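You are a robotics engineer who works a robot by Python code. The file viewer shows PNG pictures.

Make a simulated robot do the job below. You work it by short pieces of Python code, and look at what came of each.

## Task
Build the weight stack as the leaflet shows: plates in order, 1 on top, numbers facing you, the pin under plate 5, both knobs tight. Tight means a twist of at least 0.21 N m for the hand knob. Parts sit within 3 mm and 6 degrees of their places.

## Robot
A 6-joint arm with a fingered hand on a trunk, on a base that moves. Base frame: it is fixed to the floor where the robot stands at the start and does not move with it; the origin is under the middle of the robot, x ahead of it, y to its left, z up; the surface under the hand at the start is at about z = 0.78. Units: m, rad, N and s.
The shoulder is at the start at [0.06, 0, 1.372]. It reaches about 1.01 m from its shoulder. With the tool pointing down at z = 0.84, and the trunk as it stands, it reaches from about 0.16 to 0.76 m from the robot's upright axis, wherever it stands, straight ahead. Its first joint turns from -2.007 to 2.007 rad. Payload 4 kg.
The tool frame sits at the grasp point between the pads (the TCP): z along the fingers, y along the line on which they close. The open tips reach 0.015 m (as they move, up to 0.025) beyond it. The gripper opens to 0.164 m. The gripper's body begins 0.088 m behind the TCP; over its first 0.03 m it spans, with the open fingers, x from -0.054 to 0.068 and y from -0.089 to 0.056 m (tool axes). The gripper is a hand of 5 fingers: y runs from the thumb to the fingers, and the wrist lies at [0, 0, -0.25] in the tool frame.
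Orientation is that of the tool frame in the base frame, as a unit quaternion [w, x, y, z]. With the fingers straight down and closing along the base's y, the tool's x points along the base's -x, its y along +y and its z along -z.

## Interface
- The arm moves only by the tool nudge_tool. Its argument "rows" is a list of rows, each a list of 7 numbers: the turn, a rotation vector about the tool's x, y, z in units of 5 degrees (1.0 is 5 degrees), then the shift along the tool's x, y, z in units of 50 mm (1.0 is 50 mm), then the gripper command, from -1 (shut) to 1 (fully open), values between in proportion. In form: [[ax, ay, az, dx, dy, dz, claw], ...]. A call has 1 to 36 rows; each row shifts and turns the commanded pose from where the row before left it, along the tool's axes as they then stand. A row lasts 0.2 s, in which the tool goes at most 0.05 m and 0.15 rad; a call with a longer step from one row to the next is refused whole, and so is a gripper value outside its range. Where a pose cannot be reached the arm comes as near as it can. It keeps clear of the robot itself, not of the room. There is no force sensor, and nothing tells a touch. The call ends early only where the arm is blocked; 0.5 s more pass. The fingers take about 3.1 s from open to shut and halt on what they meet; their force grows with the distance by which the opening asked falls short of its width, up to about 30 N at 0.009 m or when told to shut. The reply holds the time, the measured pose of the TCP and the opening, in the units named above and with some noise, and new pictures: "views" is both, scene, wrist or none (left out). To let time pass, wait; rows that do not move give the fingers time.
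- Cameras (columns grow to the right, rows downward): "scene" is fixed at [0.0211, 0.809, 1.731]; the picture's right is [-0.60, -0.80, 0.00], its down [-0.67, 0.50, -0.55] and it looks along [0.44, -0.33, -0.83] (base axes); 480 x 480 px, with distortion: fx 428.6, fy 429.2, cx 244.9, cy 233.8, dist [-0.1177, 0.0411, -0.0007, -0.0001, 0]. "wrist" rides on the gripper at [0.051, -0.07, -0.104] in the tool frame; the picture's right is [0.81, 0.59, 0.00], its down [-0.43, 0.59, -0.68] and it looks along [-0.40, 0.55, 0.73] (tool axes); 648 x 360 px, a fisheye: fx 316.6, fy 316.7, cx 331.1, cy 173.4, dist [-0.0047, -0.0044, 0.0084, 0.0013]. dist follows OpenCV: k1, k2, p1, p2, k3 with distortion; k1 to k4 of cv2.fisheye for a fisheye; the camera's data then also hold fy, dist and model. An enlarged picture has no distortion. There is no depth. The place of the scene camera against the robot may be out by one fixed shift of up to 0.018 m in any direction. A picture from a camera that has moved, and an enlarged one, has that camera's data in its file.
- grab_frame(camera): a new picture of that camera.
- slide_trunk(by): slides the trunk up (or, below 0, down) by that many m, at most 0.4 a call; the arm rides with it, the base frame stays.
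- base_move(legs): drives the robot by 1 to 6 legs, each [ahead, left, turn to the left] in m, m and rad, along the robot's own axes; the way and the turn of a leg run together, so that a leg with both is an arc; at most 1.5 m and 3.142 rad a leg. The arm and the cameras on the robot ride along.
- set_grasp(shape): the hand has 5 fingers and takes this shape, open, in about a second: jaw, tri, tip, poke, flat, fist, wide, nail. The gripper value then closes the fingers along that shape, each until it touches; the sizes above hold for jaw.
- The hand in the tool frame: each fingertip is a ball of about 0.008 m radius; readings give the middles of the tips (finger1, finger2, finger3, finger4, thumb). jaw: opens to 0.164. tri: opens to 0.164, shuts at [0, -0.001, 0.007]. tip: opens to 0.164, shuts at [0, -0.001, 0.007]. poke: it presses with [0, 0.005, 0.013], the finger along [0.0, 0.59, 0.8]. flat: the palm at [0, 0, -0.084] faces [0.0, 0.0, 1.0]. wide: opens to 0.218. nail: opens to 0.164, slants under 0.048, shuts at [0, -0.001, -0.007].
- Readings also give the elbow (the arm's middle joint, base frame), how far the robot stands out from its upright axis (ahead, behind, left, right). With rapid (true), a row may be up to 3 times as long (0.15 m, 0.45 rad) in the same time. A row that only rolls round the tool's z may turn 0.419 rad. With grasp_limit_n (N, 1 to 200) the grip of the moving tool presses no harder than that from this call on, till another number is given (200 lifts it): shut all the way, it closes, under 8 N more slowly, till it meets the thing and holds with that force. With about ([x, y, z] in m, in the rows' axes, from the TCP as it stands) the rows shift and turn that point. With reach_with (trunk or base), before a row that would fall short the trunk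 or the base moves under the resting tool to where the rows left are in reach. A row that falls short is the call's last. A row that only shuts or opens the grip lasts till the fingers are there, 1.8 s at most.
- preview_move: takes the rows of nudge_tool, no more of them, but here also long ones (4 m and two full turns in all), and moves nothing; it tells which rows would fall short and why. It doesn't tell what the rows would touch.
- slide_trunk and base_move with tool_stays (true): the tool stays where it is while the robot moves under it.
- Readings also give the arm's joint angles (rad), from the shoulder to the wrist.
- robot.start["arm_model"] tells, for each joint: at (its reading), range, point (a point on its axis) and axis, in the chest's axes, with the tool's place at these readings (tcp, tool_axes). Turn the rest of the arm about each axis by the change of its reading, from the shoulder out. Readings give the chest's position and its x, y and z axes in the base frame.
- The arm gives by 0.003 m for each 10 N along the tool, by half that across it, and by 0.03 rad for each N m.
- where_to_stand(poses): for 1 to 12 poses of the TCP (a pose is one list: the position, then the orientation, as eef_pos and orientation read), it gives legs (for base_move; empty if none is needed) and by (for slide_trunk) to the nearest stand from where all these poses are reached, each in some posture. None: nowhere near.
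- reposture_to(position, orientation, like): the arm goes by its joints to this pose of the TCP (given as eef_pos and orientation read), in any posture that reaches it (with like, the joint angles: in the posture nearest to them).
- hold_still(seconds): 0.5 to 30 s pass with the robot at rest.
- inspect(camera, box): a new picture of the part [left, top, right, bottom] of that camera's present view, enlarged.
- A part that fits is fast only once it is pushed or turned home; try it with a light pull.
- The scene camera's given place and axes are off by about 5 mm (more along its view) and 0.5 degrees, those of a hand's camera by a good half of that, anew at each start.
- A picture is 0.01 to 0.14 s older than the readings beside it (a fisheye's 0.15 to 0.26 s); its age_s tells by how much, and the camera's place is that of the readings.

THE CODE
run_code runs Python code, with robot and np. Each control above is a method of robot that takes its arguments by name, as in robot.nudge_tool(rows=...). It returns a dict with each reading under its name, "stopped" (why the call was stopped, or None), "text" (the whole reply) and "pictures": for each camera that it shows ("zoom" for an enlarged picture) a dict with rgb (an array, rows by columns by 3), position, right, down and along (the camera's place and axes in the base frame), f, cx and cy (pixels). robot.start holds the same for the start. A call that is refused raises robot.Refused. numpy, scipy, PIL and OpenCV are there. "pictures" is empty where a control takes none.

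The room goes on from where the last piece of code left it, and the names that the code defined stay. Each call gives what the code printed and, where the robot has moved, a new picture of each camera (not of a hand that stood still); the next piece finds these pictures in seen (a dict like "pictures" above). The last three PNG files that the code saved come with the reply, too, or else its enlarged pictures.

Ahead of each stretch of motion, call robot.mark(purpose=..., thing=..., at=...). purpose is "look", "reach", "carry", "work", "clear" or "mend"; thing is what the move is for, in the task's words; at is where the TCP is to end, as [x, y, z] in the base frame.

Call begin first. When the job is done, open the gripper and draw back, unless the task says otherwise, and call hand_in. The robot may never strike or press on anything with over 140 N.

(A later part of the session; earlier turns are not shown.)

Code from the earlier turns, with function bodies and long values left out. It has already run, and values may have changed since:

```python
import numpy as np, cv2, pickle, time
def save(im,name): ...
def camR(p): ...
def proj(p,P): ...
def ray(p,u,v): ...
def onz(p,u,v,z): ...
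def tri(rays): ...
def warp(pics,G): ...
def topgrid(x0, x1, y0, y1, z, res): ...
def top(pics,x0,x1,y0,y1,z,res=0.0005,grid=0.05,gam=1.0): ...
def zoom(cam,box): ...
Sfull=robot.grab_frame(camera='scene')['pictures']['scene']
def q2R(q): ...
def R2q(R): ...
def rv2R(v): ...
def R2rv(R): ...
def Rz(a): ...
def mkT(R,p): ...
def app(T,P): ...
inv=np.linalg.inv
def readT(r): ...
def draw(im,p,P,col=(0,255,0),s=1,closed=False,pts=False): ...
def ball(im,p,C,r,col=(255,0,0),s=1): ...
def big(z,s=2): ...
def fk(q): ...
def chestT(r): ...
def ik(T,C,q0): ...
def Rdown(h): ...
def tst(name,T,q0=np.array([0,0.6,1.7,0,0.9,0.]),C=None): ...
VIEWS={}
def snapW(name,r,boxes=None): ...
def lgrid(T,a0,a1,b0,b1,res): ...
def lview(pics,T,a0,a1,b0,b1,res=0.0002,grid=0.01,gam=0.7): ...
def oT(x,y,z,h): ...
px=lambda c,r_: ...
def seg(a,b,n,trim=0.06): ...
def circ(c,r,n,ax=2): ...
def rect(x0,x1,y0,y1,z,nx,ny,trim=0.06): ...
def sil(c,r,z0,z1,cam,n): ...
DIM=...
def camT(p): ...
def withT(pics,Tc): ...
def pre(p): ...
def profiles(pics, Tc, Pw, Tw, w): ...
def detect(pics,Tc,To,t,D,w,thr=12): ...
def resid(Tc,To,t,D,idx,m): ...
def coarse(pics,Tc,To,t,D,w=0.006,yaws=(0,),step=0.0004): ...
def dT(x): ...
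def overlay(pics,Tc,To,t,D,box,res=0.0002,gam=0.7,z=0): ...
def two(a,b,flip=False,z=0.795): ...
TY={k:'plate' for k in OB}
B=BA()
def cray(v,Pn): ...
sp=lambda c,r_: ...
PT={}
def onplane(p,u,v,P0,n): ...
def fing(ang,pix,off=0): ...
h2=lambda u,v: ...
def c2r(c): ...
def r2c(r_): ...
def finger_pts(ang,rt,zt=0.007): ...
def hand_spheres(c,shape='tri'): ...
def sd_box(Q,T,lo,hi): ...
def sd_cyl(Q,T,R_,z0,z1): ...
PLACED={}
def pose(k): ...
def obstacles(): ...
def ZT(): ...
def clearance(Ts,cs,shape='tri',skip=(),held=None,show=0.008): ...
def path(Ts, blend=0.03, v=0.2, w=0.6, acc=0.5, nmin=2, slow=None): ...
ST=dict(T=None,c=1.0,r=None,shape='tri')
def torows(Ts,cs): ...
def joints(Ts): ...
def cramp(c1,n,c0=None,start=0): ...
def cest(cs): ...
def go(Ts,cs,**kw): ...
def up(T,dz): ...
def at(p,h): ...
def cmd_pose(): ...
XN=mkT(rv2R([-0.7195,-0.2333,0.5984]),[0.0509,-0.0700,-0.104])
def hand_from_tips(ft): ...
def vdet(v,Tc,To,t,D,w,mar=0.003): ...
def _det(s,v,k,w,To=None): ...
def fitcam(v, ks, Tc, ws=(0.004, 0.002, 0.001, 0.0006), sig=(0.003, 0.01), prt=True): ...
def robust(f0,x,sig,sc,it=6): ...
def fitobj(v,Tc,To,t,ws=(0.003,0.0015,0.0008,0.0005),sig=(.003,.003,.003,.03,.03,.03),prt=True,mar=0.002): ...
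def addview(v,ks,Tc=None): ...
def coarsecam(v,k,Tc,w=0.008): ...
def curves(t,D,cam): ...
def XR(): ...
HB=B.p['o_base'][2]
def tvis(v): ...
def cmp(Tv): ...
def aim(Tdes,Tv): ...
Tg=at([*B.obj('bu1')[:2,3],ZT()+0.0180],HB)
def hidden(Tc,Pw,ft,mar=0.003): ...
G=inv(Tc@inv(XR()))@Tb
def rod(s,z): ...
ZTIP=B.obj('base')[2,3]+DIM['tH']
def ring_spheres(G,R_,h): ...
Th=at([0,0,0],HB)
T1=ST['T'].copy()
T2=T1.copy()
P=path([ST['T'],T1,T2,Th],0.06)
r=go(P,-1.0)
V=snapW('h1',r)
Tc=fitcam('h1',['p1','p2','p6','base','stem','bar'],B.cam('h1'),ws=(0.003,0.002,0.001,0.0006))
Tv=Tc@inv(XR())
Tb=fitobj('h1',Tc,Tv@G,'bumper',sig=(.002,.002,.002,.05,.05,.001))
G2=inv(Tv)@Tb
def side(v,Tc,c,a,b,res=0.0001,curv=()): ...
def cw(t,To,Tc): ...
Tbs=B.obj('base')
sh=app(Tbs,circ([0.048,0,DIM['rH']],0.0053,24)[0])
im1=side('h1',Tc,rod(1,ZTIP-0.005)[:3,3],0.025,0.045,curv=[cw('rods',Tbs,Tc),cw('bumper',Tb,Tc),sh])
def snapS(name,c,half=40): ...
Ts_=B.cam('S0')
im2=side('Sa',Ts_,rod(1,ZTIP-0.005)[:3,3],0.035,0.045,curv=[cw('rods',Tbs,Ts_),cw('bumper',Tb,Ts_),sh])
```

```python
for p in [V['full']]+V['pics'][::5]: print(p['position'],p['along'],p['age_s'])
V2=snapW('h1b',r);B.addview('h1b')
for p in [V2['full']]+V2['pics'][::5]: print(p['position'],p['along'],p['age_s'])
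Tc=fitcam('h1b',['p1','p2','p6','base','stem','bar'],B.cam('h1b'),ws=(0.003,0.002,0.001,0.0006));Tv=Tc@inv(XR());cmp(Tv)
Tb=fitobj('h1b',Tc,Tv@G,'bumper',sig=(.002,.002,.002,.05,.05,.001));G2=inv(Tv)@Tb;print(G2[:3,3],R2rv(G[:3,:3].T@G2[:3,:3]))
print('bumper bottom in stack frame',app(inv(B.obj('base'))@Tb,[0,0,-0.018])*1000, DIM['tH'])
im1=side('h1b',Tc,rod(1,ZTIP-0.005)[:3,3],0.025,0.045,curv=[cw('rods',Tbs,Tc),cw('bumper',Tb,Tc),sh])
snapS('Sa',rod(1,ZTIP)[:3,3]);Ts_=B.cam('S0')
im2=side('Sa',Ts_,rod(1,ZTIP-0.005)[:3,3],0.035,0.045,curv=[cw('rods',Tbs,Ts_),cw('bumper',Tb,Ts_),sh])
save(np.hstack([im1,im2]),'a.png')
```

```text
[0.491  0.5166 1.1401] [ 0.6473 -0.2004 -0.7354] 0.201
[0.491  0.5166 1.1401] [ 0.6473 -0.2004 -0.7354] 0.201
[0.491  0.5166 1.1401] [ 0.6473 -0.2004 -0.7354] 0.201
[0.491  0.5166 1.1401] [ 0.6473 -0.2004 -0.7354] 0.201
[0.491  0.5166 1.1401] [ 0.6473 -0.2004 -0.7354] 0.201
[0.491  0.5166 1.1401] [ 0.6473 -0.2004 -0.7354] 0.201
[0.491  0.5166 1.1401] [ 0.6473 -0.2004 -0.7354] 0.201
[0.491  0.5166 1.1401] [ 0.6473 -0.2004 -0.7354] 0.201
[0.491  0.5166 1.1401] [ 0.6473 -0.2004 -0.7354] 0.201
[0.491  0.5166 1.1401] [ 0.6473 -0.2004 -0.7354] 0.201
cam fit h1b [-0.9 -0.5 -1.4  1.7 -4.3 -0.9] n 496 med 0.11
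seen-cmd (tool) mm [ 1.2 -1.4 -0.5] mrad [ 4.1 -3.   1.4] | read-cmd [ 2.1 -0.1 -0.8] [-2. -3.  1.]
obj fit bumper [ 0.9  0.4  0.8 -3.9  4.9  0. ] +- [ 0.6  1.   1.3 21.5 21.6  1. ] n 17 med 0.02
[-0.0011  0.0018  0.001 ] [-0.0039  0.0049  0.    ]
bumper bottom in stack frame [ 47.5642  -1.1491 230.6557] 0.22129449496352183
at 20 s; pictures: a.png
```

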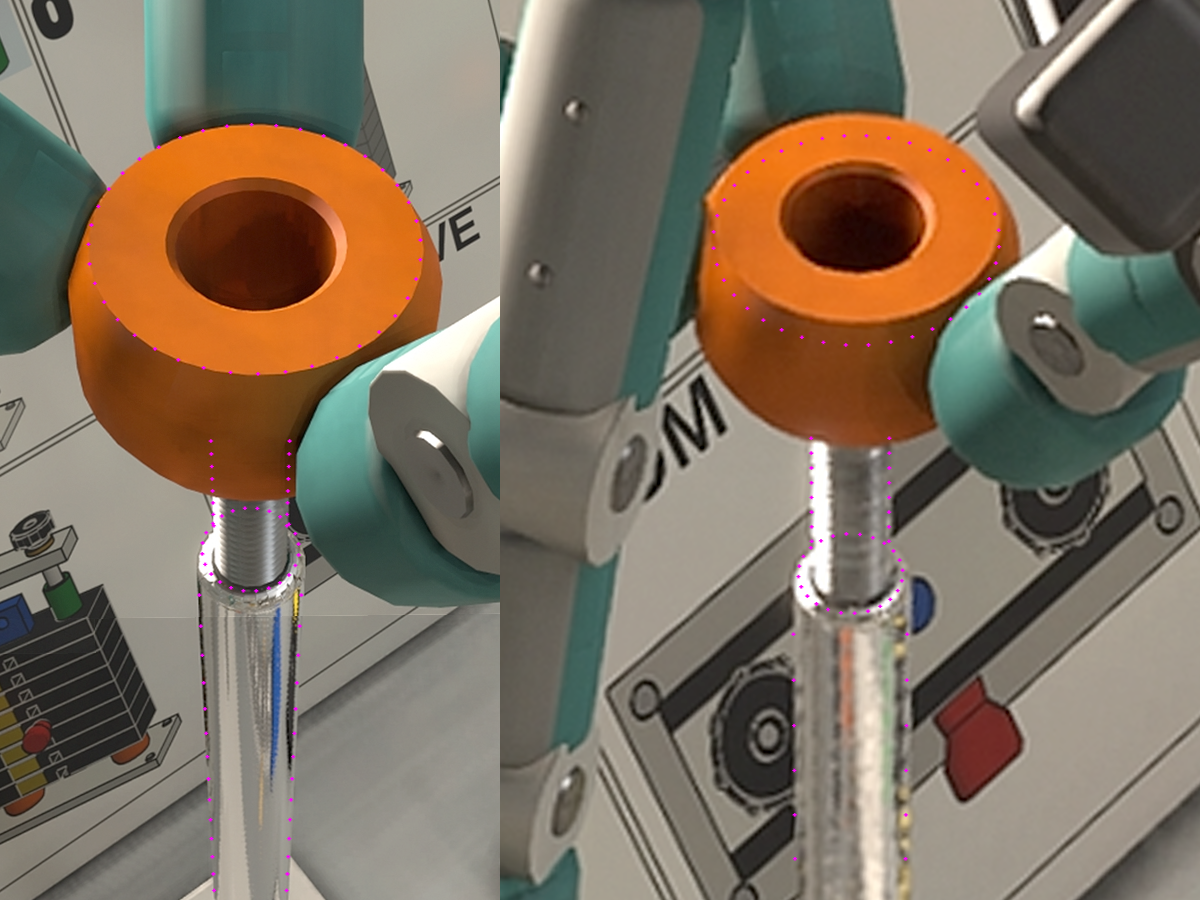

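```python
r=robot.hold_still(seconds=0.5);ST['r']=r;print(r['eef_pos'],r['fingertips'])
V=snapW('h1',r)
print(V['full']['position'])
Tc=fitcam('h1',['p1','p2','p6','base','stem','bar'],B.cam('h1'),ws=(0.003,0.002,0.001,0.0006));Tv=Tc@inv(XR());cmp(Tv)
Tb=fitobj('h1',Tc,Tv@G,'bumper',sig=(.002,.002,.002,.05,.05,.001));G2=inv(Tv)@Tb;print(G2[:3,3],R2rv(G[:3,:3].T@G2[:3,:3]))
print('bumper bottom in stack frame',app(inv(B.obj('base'))@Tb,[0,0,-0.018])*1000, DIM['tH'])
im1=side('h1',Tc,rod(1,ZTIP-0.005)[:3,3],0.025,0.045,curv=[cw('rods',Tbs,Tc),cw('bumper',Tb,Tc),sh])
snapS('Sa',rod(1,ZTIP)[:3,3]);Ts_=B.cam('S0')
im2=side('Sa',Ts_,rod(1,ZTIP-0.005)[:3,3],0.035,0.045,curv=[cw('rods',Tbs,Ts_),cw('bumper',Tb,Ts_),sh])
save(np.hstack([im1,im2]),'a.png')
```

```text
[0.5728, 0.4911, 1.0365] [[0.0895, -0.0284, 0.0047], [0.0124, 0.0182, 0.0049], [-0.0131, 0.0185, 0.0052], [-0.0883, -0.0288, 0.0058], [0.0003, -0.0191, 0.0056]]
[0.4908 0.5167 1.1396]
cam fit h1 [-1.2  0.7 -0.4 -1.2 -4.4 -0.7] n 488 med 0.11
seen-cmd (tool) mm [-0.1 -0.2 -0.5] mrad [ 0.7 -5.7  2. ] | read-cmd [ 2.1 -0.1 -0.4] [-3. -5.  1.]
obj fit bumper [ 0.9  0.4  0.8 -3.5  4.9  0. ] +- [ 0.6  1.   1.3 21.5 21.6  1. ] n 17 med 0.01
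[-0.0011  0.0018  0.001 ] [-0.0035  0.0049  0.    ]
bumper bottom in stack frame [ 48.9567   0.1604 230.6151] 0.22129449496352183
at 20 s; pictures: scene, wrist, a.png
```

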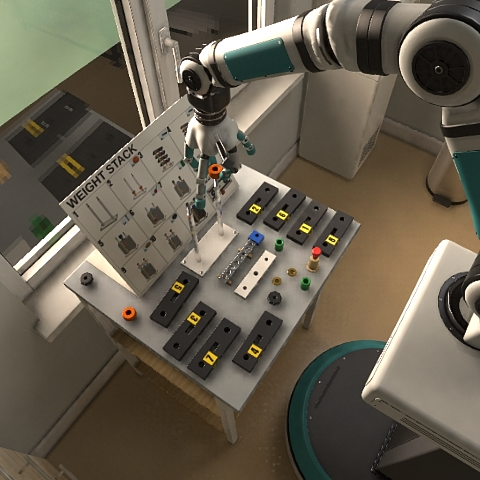

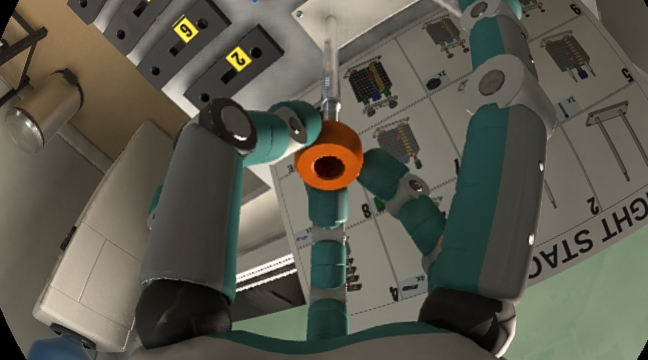

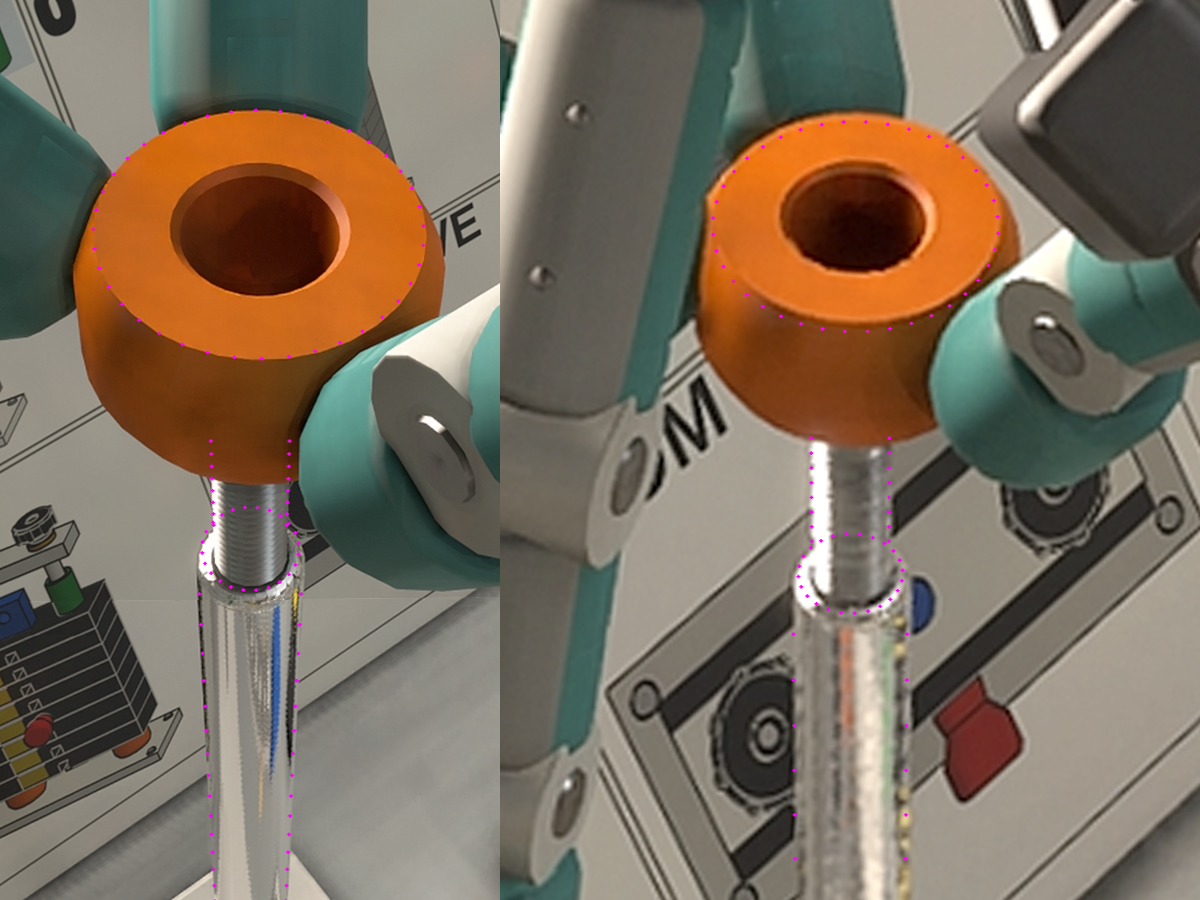

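```python
B.pri['v_v3']=(np.zeros(6),np.array([.003]*3+[.005]*3))
for v,ks in(('h1',['p1','p2','p6','base','stem','bar','rods']),('g1',['p3','p5','bar'])):
    B.pri['v_'+v]=(np.zeros(6),np.array([.0007]*3+[.002]*3));addview(v,ks)
B.solve(0.001,3);B.solve()
for p_ in('X','v_','z_p','o_base','d_hs','d_tH'): B.rep(p_)
HB=B.p['o_base'][2];ZTIP=B.obj('base')[2,3]+DIM['tH']
Tc=B.cam('h1');Tv=tvis('h1');cmp(Tv)
Tb=fitobj('h1',Tc,Tv@G2,'bumper',sig=(.002,.002,.002,.05,.05,.001));G2=inv(Tv)@Tb
e=app(inv(B.obj('base'))@Tb,[0,0,-0.018]);print(e*1000)
def shiftL(T,dx,dy,dz=0):
    T=T.copy();T[:3,3]+=B.obj('base')[:3,:3]@[dx,dy,dz];return T
Ta=shiftL(ST['T'],0.048-e[0]-0.0001,-e[1]-0.0001,-0.008);Te=Ta.copy();Te[2,3]=ZTIP-0.074
P=path([ST['T'],Ta,Te],0.008,v=0.1,slow=[(0.025,0.04,0.04)])
clearance(P,[r2c(0.023)]*len(P))
r=go(P+[Te],-1.0)
V=snapW('i1',r);B.addview('i1')
Tc=fitcam('i1',['p2','p6','base','stem'],B.cam('i1'),ws=(0.003,0.002,0.001,0.0006));Tv=Tc@inv(XR());cmp(Tv)
Tb=fitobj('i1',Tc,Tv@G2,'bumper',sig=(.002,.002,.002,.05,.05,.001));print(app(inv(B.obj('base'))@Tb,[0,0,-0.009])*1000)
save(side('i1',Tc,Tb[:3,3],0.04,0.05,curv=[cw('bumper',Tb,Tc)]),'a.png')
```

```text
cam fit h1 [-1.4  1.8  0.2  1.8 -4.4  0.1] n 545 med 0.13
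cam fit g1 [-0.5  1.  -1.2 -2.  -2.8  1.8] n 98 med 0.05
X [ 0.0012 -0.002  -0.0059  0.0034  0.     -0.    ] +- [0.0008 0.0009 0.0011 0.0008 0.0024 0.0026]
v_start [-0.0003 -0.0001  0.0004 -0.0009 -0.0011 -0.0003] +- [0.0004 0.0004 0.0003 0.0009 0.0008 0.0008]
v_v1 [-0.0004 -0.0005  0.     -0.0002  0.0021 -0.0005] +- [0.0003 0.0003 0.0003 0.0008 0.0008 0.0007]
v_v2 [ 0.0006  0.0001 -0.0001  0.001   0.0012  0.0002] +- [0.0003 0.0003 0.0003 0.0008 0.0008 0.0008]
v_v3 [ 0.0012 -0.0012 -0.0002  0.0001  0.0018 -0.0006] +- [0.0006 0.0006 0.0004 0.0012 0.0011 0.0009]
v_g1 [ 0.0005  0.     -0.0011 -0.0004 -0.0013  0.0012] +- [0.0006 0.0006 0.0005 0.0016 0.0012 0.001 ]
v_h1 [-0.0003  0.0009 -0.      0.0009 -0.0028  0.0001] +- [0.0006 0.0004 0.0004 0.001  0.0009 0.0008]
v_h1b [0. 0. 0. 0. 0. 0.] +- [0.0005 0.0005 0.0005 0.0015 0.0015 0.0015]
z_plate [0.7956] +- [0.0011]
o_base [0.5603 0.5361 0.3293] +- [0.0006 0.0006 0.0035]
d_hs [0.0481] +- [0.0001]
d_tH [0.2209] +- [0.0004]
seen-cmd (tool) mm [ 0.7  0.6 -0.2] mrad [ 1.4 -3.1  1.4] | read-cmd [ 2.1 -0.1 -0.4] [-3. -5.  1.]
obj fit bumper [ 0.5  0.7  0.9 -1.1  1.6  0. ] +- [ 0.6  1.   1.3 21.4 21.5  1. ] n 17 med 0.01
[ 49.4421   0.4324 231.238 ]
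clear: rodR/f3 5.1@4, rodR/f2 6.2@4, tipR/f3 7.1@2 (8 rows)
t 22.1 pos [0.5722, 0.4912, 0.9359] off(tool) mm [ 0.8 -0.1 -1.6] mrad [-1. -4.  1.] w 0.0289 stopped None
cam fit i1 [-0.3 -0.2  0.  -0.9 -0.1 -1.7] n 293 med 0.12
seen-cmd (tool) mm [ 0.2  0.2 -1.5] mrad [-0.3 -4.1  1.1] | read-cmd [ 0.8 -0.1 -1.6] [-1. -4.  1.]
obj fit bumper [ 0.  -0.  -0.   2.6  0.2  0. ] +- [ 0.6  1.1  1.3 20.9 22.6  1. ] n 17 med 0.02
[ 48.5858  -0.415  139.7032]
at 22 s; pictures: scene, wrist, a.png
```

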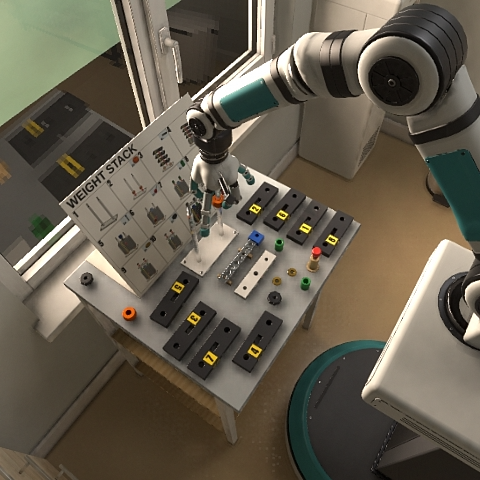

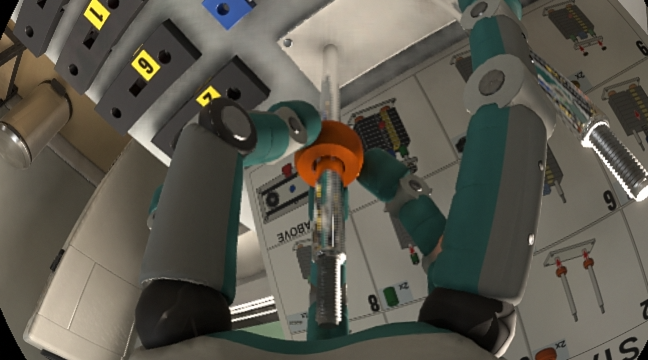

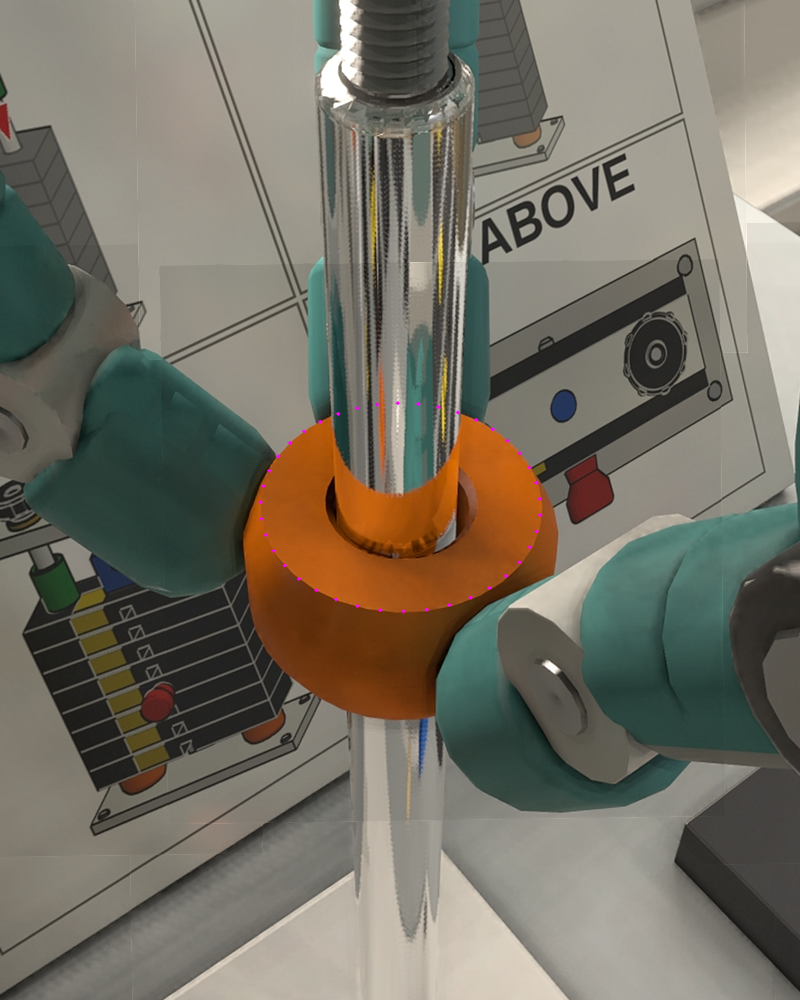

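```python
B.pri['v_i1']=(np.zeros(6),np.array([.0007]*3+[.002]*3));addview('i1',['p2','p6','base','stem'],Tc);B.solve()
Tt=rod(1,ZTIP-0.012);save(side('i1',B.cam('i1'),Tt[:3,3],0.03,0.03,res=0.00006),'a.png')
cb=r2c(0.031)
Tpre=at([*B.obj('bu2')[:2,3],0.835],HB)
T1=ST['T'].copy();T1[2,3]=ZTIP+0.04;T2=at([0.515,0.70,ZTIP+0.035],HB);T3=up(Tpre,0.09)
P=path([ST['T'],T1,T2,T3,Tpre],0.05)
clearance(P,[cb]*len(P),show=0.012);joints(P)
Tg=at([*B.obj('bu2')[:2,3],ZT()+0.018],HB);clearance([Tg],[cb],show=0.012)
```

```text
clear: all over 12 mm (17 rows)
q min [-0.42  0.51  1.1  -0.    0.83 -0.04] max [ 0.05  1.12  1.65 -0.    1.08  0.42] end [-0.42  1.12  1.1  -0.    0.92  0.42] err 0.0000 step 0.09
clear: table/f2 3.0@0, table/f3 3.0@0, table/th 3.0@0, board/f3 4.9@0, p5/f4 5.1@0, bu2/f2 5.8@0, bu2/f3 5.8@0, bu2/th 5.8@0 (1 rows)
at 22 s; pictures: a.png
```

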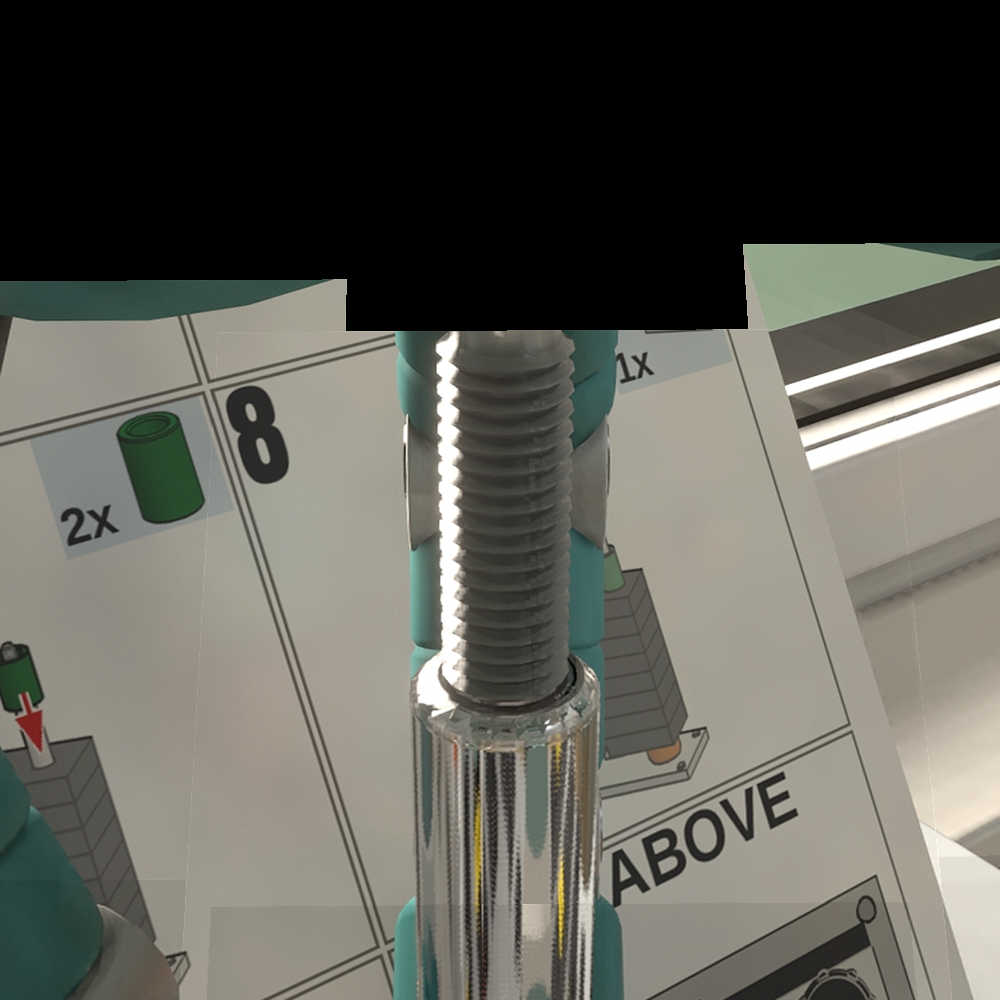

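```python
def hand_spheres(c,shape='tri'):
    rt=c2r(c);S=[];N=[]
    for n,a in (('f1',-18),('f2',54),('f3',126),('f4',198),('th',270)):
        if shape!='jaw' and n in('f1','f4'): Q=finger_pts(a,0.119,-0.011) if shape=='tri' else finger_pts(a,0.093,0.0055)
        else: Q=finger_pts(a,rt)
        S.append(Q);N+=[n]*len(Q)
    t=np.arange(20)*np.pi/10
    for rr_,zz,rad in((0.048,-0.096,0.012),(0.03,-0.096,0.012),(0.012,-0.096,0.012),(0.04,-0.12,0.016)):
        S.append(np.c_[rr_*np.cos(t),rr_*np.sin(t),0*t+zz,0*t+rad]);N+=['palm']*20
    S.append([[0,0,-0.16,0.04],[0,0,-0.2,0.05],[0,0,-0.25,0.055]]);N+=['wrist']*3
    S.append([[0.056,-0.077,-0.113,0.02],[0.038,-0.052,-0.12,0.012]]);N+=['cam']*2
    return np.vstack(S),N
h=HB+np.radians(10)
Tg=at([*B.obj('bu2')[:2,3],ZT()+0.018],h);clearance([Tg],[cb],show=0.016);clearance([Tg],[cb],'held',show=0.016)
Tpre=up(Tg,0.035);T2=at([0.515,0.70,ZTIP+0.035],HB+0.08);T3=up(Tpre,0.09)
P=path([ST['T'],T1,T2,T3,Tpre],0.05)
clearance(P,[cb]*len(P),show=0.012)
robot.mark(purpose='clear',thing='orange bumper',at=[float(a) for a in T1[:3,3]])
r=go([ST['T']],cb);print(r['fingertips'])
robot.mark(purpose='reach',thing='second orange bumper',at=[float(a) for a in Tg[:3,3]])
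r=go(P+[Tpre],cb);print(r['fingertips'])
V=snapW('v4',r);B.addview('v4')
snapS('Sa',rod(1,0.80)[:3,3],25);save(big(VIEWS['Sa']['pics'][0]),'a.png')
```

```text
clear: table/f2 3.0@0, table/f3 3.0@0, table/th 3.0@0, bu2/th 5.8@0, bu2/f3 5.8@0, bu2/f2 5.8@0, p5/th 12.2@0, board/f3 13.3@0 (1 rows)
clear: table/f2 3.0@0, table/f3 3.0@0, table/th 3.0@0, table/f4 4.5@0, bu2/th 5.8@0, bu2/f3 5.8@0, bu2/f2 5.8@0, p5/th 12.2@0, board/f3 13.3@0 (1 rows)
clear: all over 12 mm (17 rows)
t 23.6 pos [0.5723, 0.4913, 0.9361] off(tool) mm [ 0.9  0.  -1.8] mrad [-3. -5.  1.] w 0.0465 stopped None
[[0.1113, -0.0356, -0.0097], [0.0188, 0.0251, 0.0059], [-0.0183, 0.0258, 0.0074], [-0.1093, -0.0353, -0.0079], [-0.0003, -0.0304, 0.006]]
t 27.5 pos [0.5212, 0.7949, 0.8329] off(tool) mm [ 0.3  0.8 -0.3] mrad [ 2. -1.  1.] w 0.0468 stopped None
[[0.1128, -0.037, -0.0107], [0.0188, 0.0251, 0.0059], [-0.0183, 0.0258, 0.0074], [-0.1131, -0.0354, -0.0109], [-0.0003, -0.0304, 0.006]]
at 28 s; pictures: scene, wrist, a.png
```

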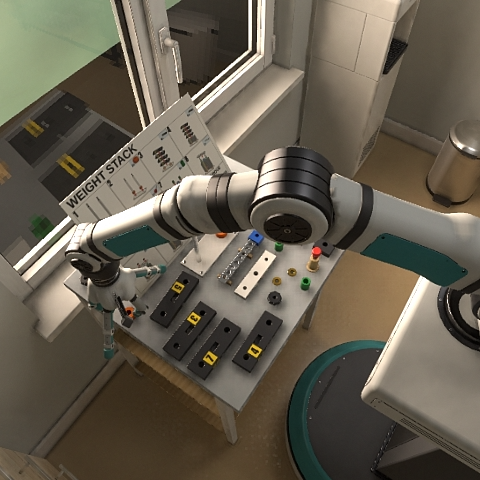

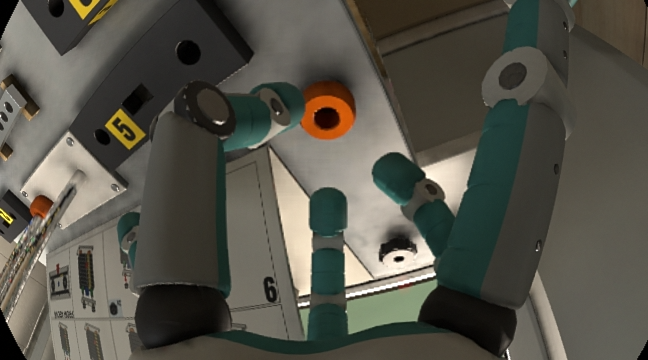

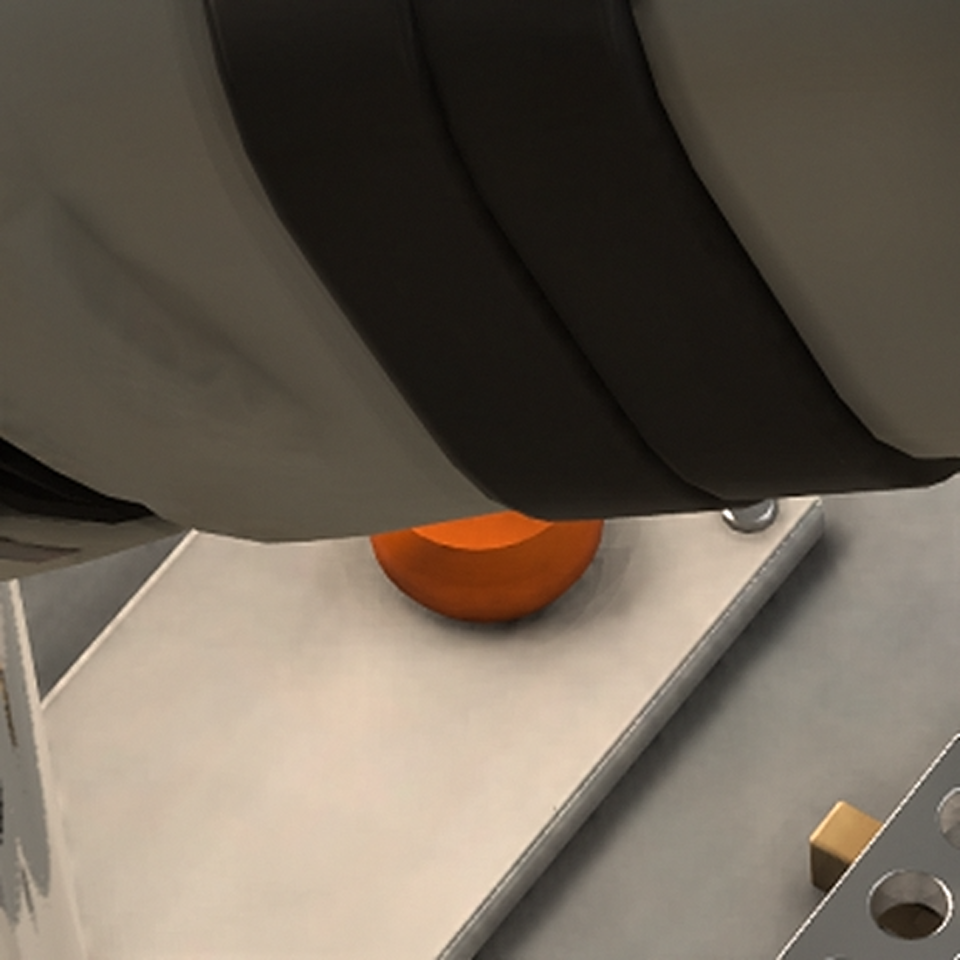

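```python
def view(v,ks,add=True,ws=(0.003,0.002,0.001,0.0006)):
    B.addview(v);B.pri['v_'+v]=(np.zeros(6),np.array([.0007]*3+[.002]*3))
    Tc=fitcam(v,ks,B.cam(v),ws=ws)
    if add:
        addview(v,[k for k in ks if k not in PLACED],Tc);B.solve(it=3);Tc=B.cam(v)
    Tv=Tc@inv(XR());cmp(Tv);return Tc,Tv
Tc,Tv=view('v4',['p5','p3','bu2','base','kn2'])
B.rep('X');B.rep('o_bu2');B.rep('o_kn2')
Tg=at([*B.obj('bu2')[:2,3],ZT()+0.0175],h)
P=path([ST['T'],Tg],v=0.1)
r=go(P,cb)
r=go([ST['T']],-1.0);print(r['fingertips'])
assert 0.025<r['gripper_width']<0.034
V=snapW('g2',r);Tc,Tv=view('g2',['p5','p3','base','kn2'],add=False)
Tb=fitobj('g2',Tc,B.obj('bu2'),'bumper',sig=(.003,.003,.0003,.01,.01,.001));G=inv(Tv)@Tb;print(G[:3,3])
HB=B.p['o_base'][2];ZTIP=B.obj('base')[2,3]+DIM['tH']
Th=at([0,0,0],HB);Th[:3,3]=rod(-1,ZTIP+0.018+0.008)[:3,3]-Th[:3,:3]@G[:3,3]
T1=up(ST['T'],0.08);T2=at([0.52,0.72,Th[2,3]+0.004],HB+0.05)
P=path([ST['T'],T1,T2,Th],0.06)
PLACED['bu2']=rod(-1,B.obj('base')[2,3]+0.018)
clearance(P,[r2c(0.023)]*len(P),'held',held=ring_spheres(G,.016,.018),show=0.012)
```

```text
cam fit v4 [ 1.5  0.3 -0.9  0.7 -1.3 -0.6] n 234 med 0.11
seen-cmd (tool) mm [-0.5  1.4  0. ] mrad [-0.1 -1.9  1.8] | read-cmd [ 0.3  0.8 -0.3] [ 2. -1.  1.]
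X [ 0.0013 -0.002  -0.0058  0.0034 -0.0007  0.0002] +- [0.0006 0.0009 0.001  0.0007 0.0016 0.0017]
o_bu2 [0.5209 0.7938 0.3316] +- [0.0009 0.0007 0.0001]
o_kn2 [0.6673 0.8361 0.3316] +- [0.001  0.0007 0.0001]
t 28.6 pos [0.5198, 0.7938, 0.7977] off(tool) mm [ 0.6 -1.  -0.6] mrad [ 2. -1.  1.] w 0.0468 stopped None
t 30.3 pos [0.5198, 0.7937, 0.7978] off(tool) mm [ 0.5 -1.  -0.7] mrad [ 2. -1.  1.] w 0.0262 stopped None
[[0.1044, -0.0342, -0.003], [0.012, 0.0171, 0.0063], [-0.0121, 0.0155, 0.0071], [-0.1041, -0.0347, -0.0036], [0.0004, -0.02, 0.0063]]
cam fit g2 [-0.   0.5  1.1  2.7 -2.4 -2.2] n 130 med 0.11
seen-cmd (tool) mm [-0.4  0.8  1. ] mrad [ 5.3 -4.6  2.1] | read-cmd [ 0.5 -1.  -0.7] [ 2. -1.  1.]
obj fit bumper [ 0.3  1.3 -0.1 -3.5  3.   0. ] +- [0.1 0.3 0.3 9.1 8.9 1. ] n 15 med 0.06
[-0.0002  0.0005 -0.0015]
clear: tipL/held 8.2@10 (12 rows)
at 30 s; pictures: scene, wrist, 306_zoom.png, 307_zoom.png, 308_zoom.png
```

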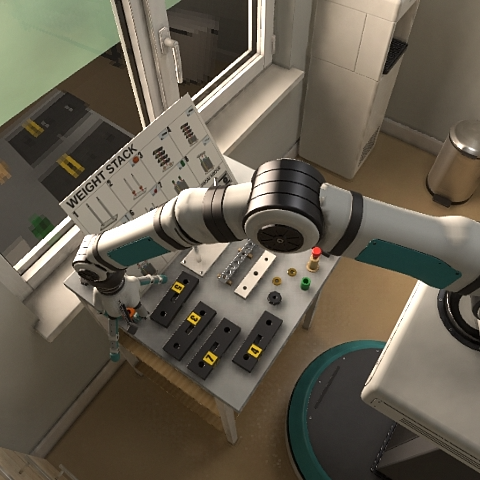

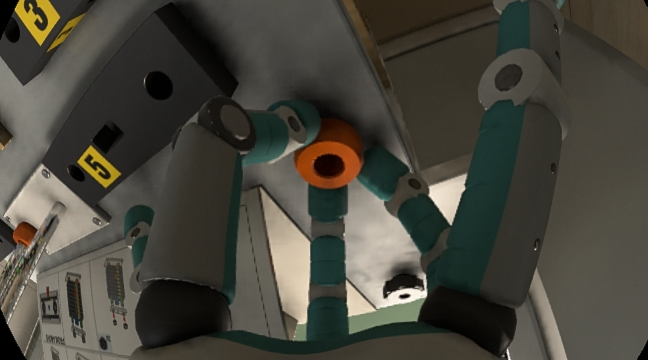

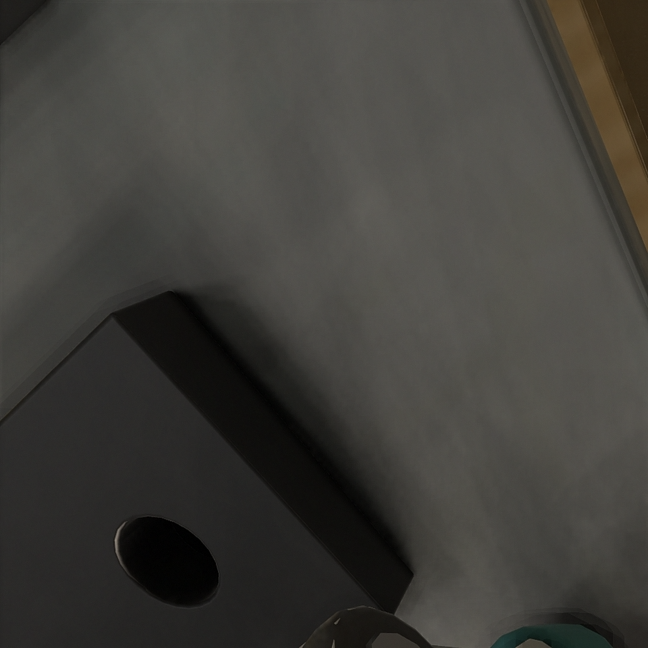

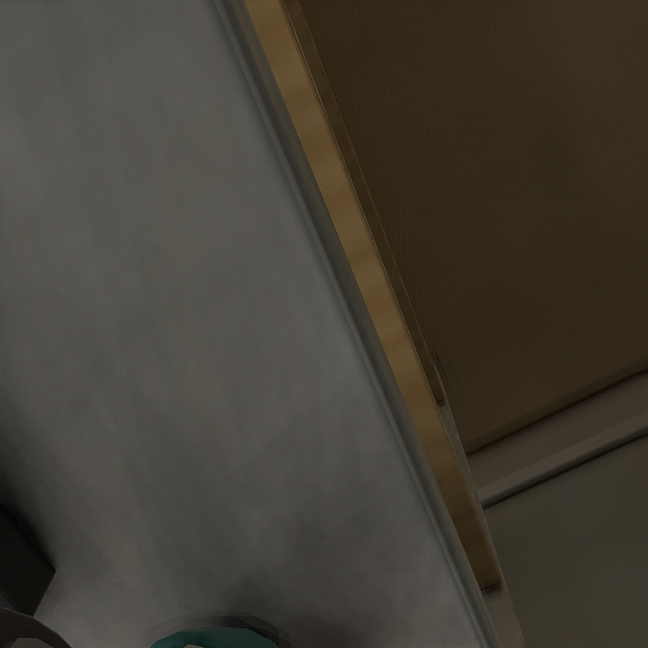

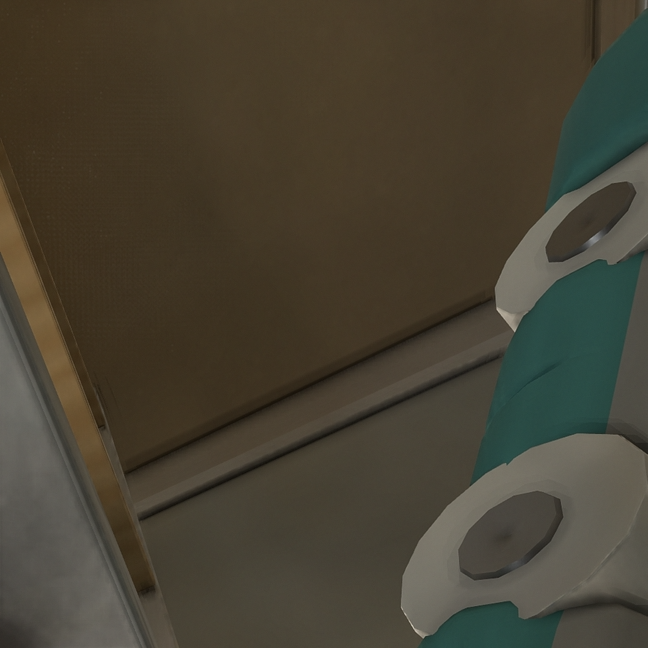

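```python
robot.mark(purpose='carry',thing='second orange bumper',at=[float(a) for a in rod(-1,ZTIP-0.074)[:3,3]])
r=go(P+[Th],-1.0);print(r['fingertips'])
V=snapW('h2',r);Tc,Tv=view('h2',['p2','p6','p5','base','stem','rods'])
def ringfit(v,Tc,Tv,G,t,h_,s):
    Tb=fitobj(v,Tc,Tv@G,t,sig=(.002,.002,.002,.05,.05,.001),mar=0.001);G2=inv(Tv)@Tb
    e=app(inv(B.obj('base'))@Tb,[0,0,-h_])-[s*0.048,0,DIM['tH']];print('G',G2[:3,3],'axis',(inv(B.obj('base'))@Tb)[:3,2],'bottom rel. tip mm',(e*1000).round(2))
    Tbs=B.obj('base');sh=app(Tbs,circ([s*0.048,0,DIM['rH']],0.0053,24)[0])
    im1=side(v,Tc,rod(s,ZTIP-0.002)[:3,3],0.025,0.04,curv=[cw('rods',Tbs,Tc),cw(t,Tb,Tc),sh])
    snapS('Sa',rod(s,ZTIP)[:3,3]);Ts_=B.cam('S0')
    im2=side('Sa',Ts_,rod(s,ZTIP-0.002)[:3,3],0.03,0.04,curv=[cw('rods',Tbs,Ts_),cw(t,Tb,Ts_),sh])
    save(np.hstack([im1,im2]),'a.png');return Tb,G2,e
Tb,G2,e=ringfit('h2',Tc,Tv,G,'bumper',0.018,-1)
```

```text
t 33.3 pos [0.5452, 0.583, 1.033] off(tool) mm [ 1.2  1.3 -0.2] mrad [ 2. -1. -2.] w 0.0267 stopped None
[[0.0886, -0.029, 0.0057], [0.012, 0.0171, 0.0063], [-0.0125, 0.0157, 0.006], [-0.0887, -0.0292, 0.0048], [0.0004, -0.02, 0.0063]]
cam fit h2 [-0.4 -0.5  0.7 -0.2  2.5  1. ] n 498 med 0.11
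seen-cmd (tool) mm [ 0.6  1.9 -0.2] mrad [ 4.4 -0.8 -2.9] | read-cmd [ 1.2  1.3 -0.2] [ 2. -1. -2.]
obj fit bumper [ -0.2  -0.    0.1   2.1 -11.7   0. ] +- [ 0.4  1.   1.2 19.6 22.5  1. ] n 19 med 0.02
G [ 0.      0.0005 -0.0016] axis [-0.0045  0.0019  1.    ] bottom rel. tip mm [-0.72  1.79  8.36]
at 33 s; pictures: scene, wrist, a.png
```

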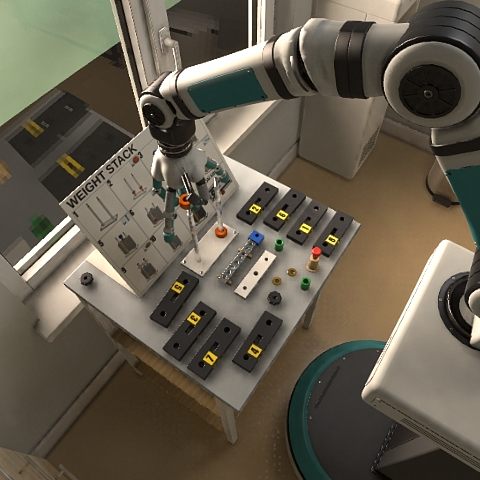

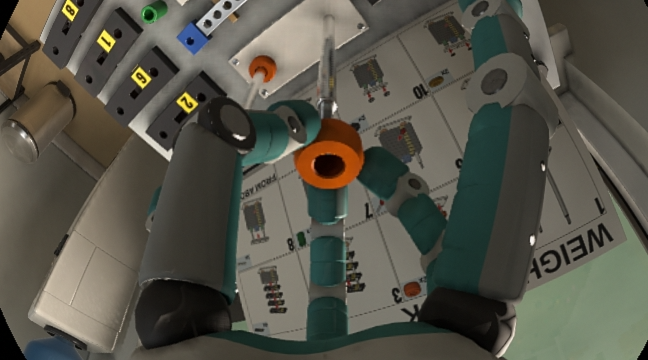

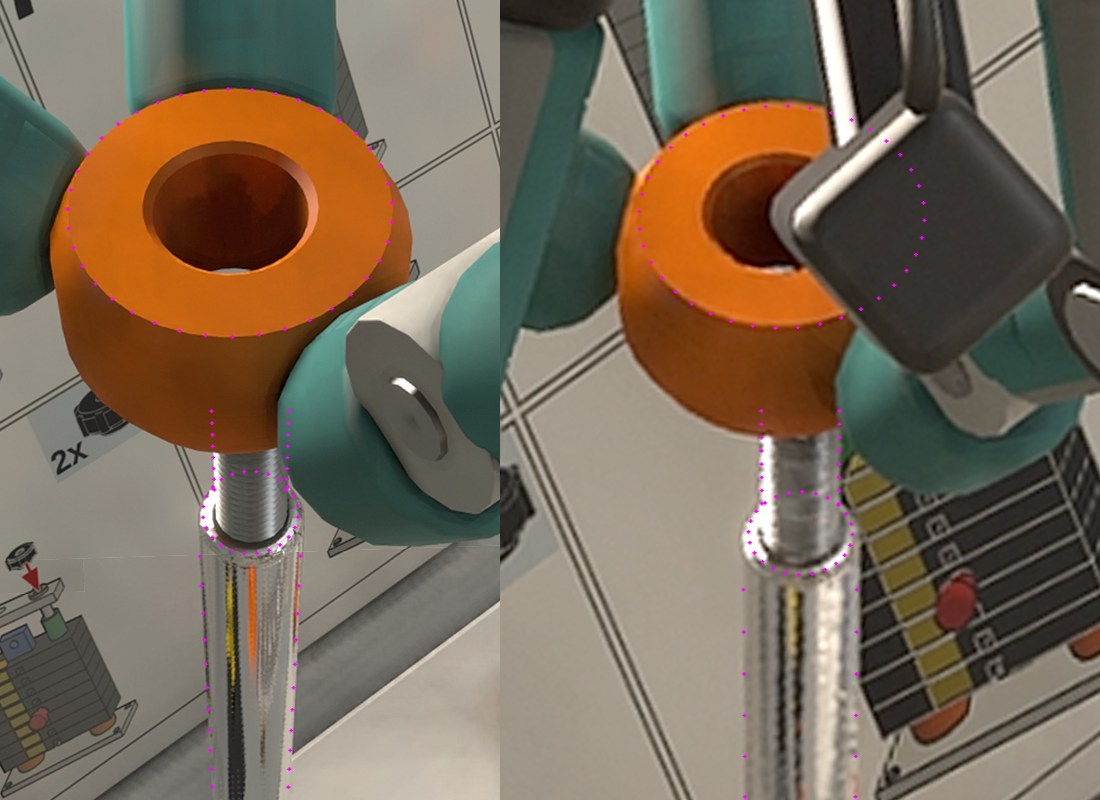

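```python
Ta=shiftL(ST['T'],-e[0],-e[1]+0.0002,-0.008);Te=Ta.copy();Te[2,3]=ZTIP-0.075
P=path([ST['T'],Ta,Te],0.008,v=0.1,slow=[(0.025,0.04,0.04)])
r=go(P+[Te],-1.0)
V=snapW('i2',r);Tc,Tv=view('i2',['p2','p6','base','stem'],add=False)
Tb=fitobj('i2',Tc,Tv@G2,'bumper',sig=(.002,.002,.002,.05,.05,.001));eb=app(inv(B.obj('base'))@Tb,[0,0,-0.009]);print(eb*1000)
save(side('i2',Tc,Tb[:3,3],0.03,0.03,curv=[cw('bumper',Tb,Tc)]),'a.png')
for k in TY:
    if 'o_'+k in B.p:
        T=inv(B.obj('base'))@B.obj(k);print(k,(T[:3,3]*1000).round(1),np.degrees(np.arctan2(T[1,0],T[0,0])).round(1))
print('pin',app(inv(B.obj('base')),PT['pin'])*1000)
def plate_grasp(k,g=0.003,flip=False):
    To=B.obj(k);h=B.p['o_'+k][2];rt=(0.047+0.016+2*g)/1.809
    T=at([To[0,3],To[1,3],ZT()+0.0168],h+(np.pi if flip else 0));T=T@mkT(np.eye(3),[0,0.0955*rt,0]);return T,r2c(rt)
Tg,cg=plate_grasp('p8');print(cg)
for s_ in('tri','held'): clearance([Tg],[cg],s_,show=0.016)
```

```text
t 35.4 pos [0.5441, 0.581, 0.9342] off(tool) mm [ 0.4  1.2 -0.8] mrad [ 3. -2. -2.] w 0.0271 stopped None
cam fit i2 [ 1.3  0.2 -0.5 -1.2  0.5 -0.9] n 350 med 0.10
seen-cmd (tool) mm [ 0.   1.8 -1.7] mrad [ 3.4 -1.9 -3.5] | read-cmd [ 0.4  1.2 -0.8] [ 3. -2. -2.]
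obj fit bumper [-0.1  0.2 -0.  -3.3  3.9  0. ] +- [ 0.4  1.1  1.2 20.8 23.   1. ] n 17 med 0.01
[-47.5391   0.3996 140.6585]
p6 [210.9 -95.9   8.6] -2.3
p5 [-164.2  -17.6    8.6] -175.3
p3 [-206.5  -96.5    8.6] 179.9
p7 [-208.5 -167.4    8.6] -0.1
p4 [-140.1 -238.3    8.6] 1.3
p1 [ 207.8 -167.9    8.6] -0.0
p2 [187.4 -23.4   8.6] 0.2
p8 [ 214.8 -242.6    8.6] 0.1
bar [  -0.3 -140.5    4.4] -0.1
base [0. 0. 0.] -0.0
stem [ 70.  -85.7  13. ] 0.1
bu1 [-102.9  -86.8   10.6] 0.2
bu2 [-256.7   45.9   10.6] 0.2
sl1 [  99.1 -145.7   22.6] 0.2
sl2 [  40.6 -256.7   22.6] 0.2
wa1 [  14.6 -192.6   -2.3] 0.2
wa2 [  56.6 -210.9   -2.3] 0.2
kn1 [ -31.  -213.8    9.8] 0.2
kn2 [-249.6  198.     9.8] 0.2
pin [ 100.1237 -245.9879   66.655 ]
-0.2648141406787201
clear: p8/f2 1.7@0, p8/f3 1.7@0, p8/th 1.7@0, table/f2 1.8@0, table/f3 1.8@0, table/th 1.8@0, p1/f3 7.1@0, p1/f2 7.2@0, holder/f1 8.6@0, pin/f1 10.1@0 (1 rows)
clear: p8/f2 1.7@0, p8/f3 1.7@0, p8/th 1.7@0, table/f2 1.8@0, table/f3 1.8@0, table/th 1.8@0, table/f1 3.3@0, table/f4 3.3@0, p1/f3 7.1@0, p1/f2 7.2@0, p8/f4 7.7@0, p8/f1 7.7@0, holderfoot/f1 11.6@0, holder/f1 14.6@0 (1 rows)
at 35 s; pictures: scene, wrist, a.png
```

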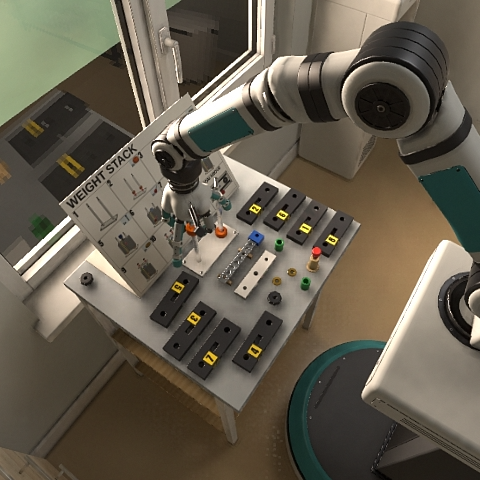

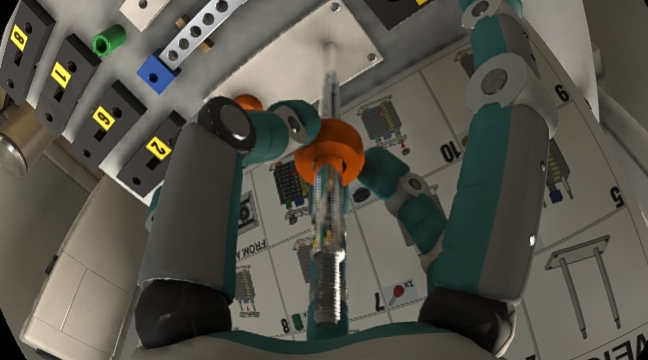

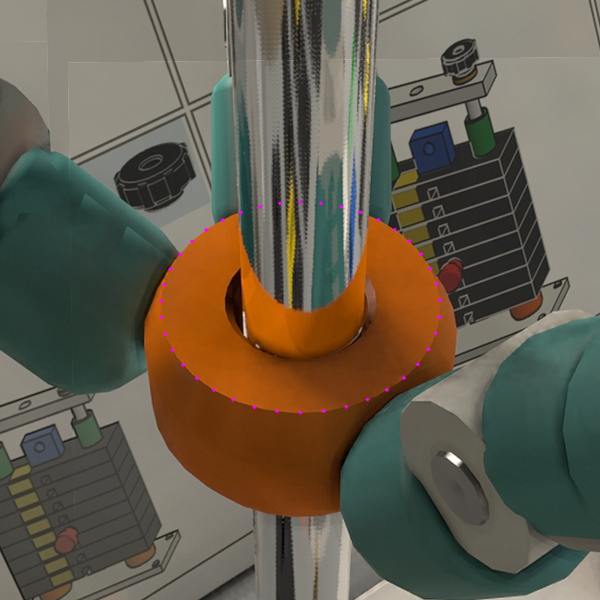

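```python
Tg,cg=plate_grasp('p8',0.004)
Tpre=up(Tg,0.03)
T1=ST['T'].copy();T1[2,3]=ZTIP+0.04;T2=shiftL(T1,0.11,-0.11,-0.005);T3=up(Tpre,0.085)
P=path([ST['T'],T1,T2,T3,Tpre],0.05)
cs=cramp(cg,len(P),cb,start=4)
clearance(P,cest(cs),show=0.012);joints(P)
robot.mark(purpose='clear',thing='second orange bumper',at=[float(a) for a in T1[:3,3]])
r=go([ST['T']],cb)
robot.mark(purpose='reach',thing='plate 8',at=[float(a) for a in Tg[:3,3]])
r=go(P+[Tpre],cs+[cg]);print(r['fingertips'])
V=snapW('v5',r);Tc,Tv=view('v5',['p8','p1','p6','p2','sl1','stem'])
save(overlay(V['pics'],Tc,B.obj('p8'),'plate',B.D(),(-.13,.09,-.05,.09),0.0002),'a.png')
snapS('Sa',B.obj('base')[:3,3],35);save(VIEWS['Sa']['pics'][0]['rgb'],'b.png')
```

```text
clear: rodL/f2 -3.5@0, rodL/f3 -2.7@0, tipL/f2 -1.5@0, tipL/f3 -0.7@0, rodL/th 0.7@0, tipL/th 2.7@0, pin/f1 8.5@16 (17 rows)
q min [-0.11  0.24  1.61 -0.    0.3  -0.53] max [ 0.53  0.67  2.28 -0.    1.02  0.12] end [ 0.53  0.6   2.24 -0.    0.3  -0.53] err 0.0000 step 0.11
t 36.8 pos [0.545, 0.5794, 0.9337] off(tool) mm [-1.4  1.6 -0.3] mrad [ 2. -1. -2.] w 0.0467 stopped None
t 41.0 pos [0.4045, 0.255, 0.8265] off(tool) mm [-0.9  0.6 -0.1] mrad [ 2. -1. -0.] w 0.0633 stopped None
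[[0.1133, -0.0361, -0.0117], [0.0224, 0.0323, 0.0058], [-0.0232, 0.0317, 0.0054], [-0.1123, -0.0355, -0.0112], [-0.0003, -0.0393, 0.0062]]
cam fit v5 [ 0.2 -0.6  0.3 -0.5 -1.1 -1.4] n 165 med 0.09
seen-cmd (tool) mm [-1.   1.   0.5] mrad [ 4.3 -1.5 -1.7] | read-cmd [-0.9  0.6 -0.1] [ 2. -1. -0.]
at 41 s; pictures: scene, wrist, a.png, b.png
```

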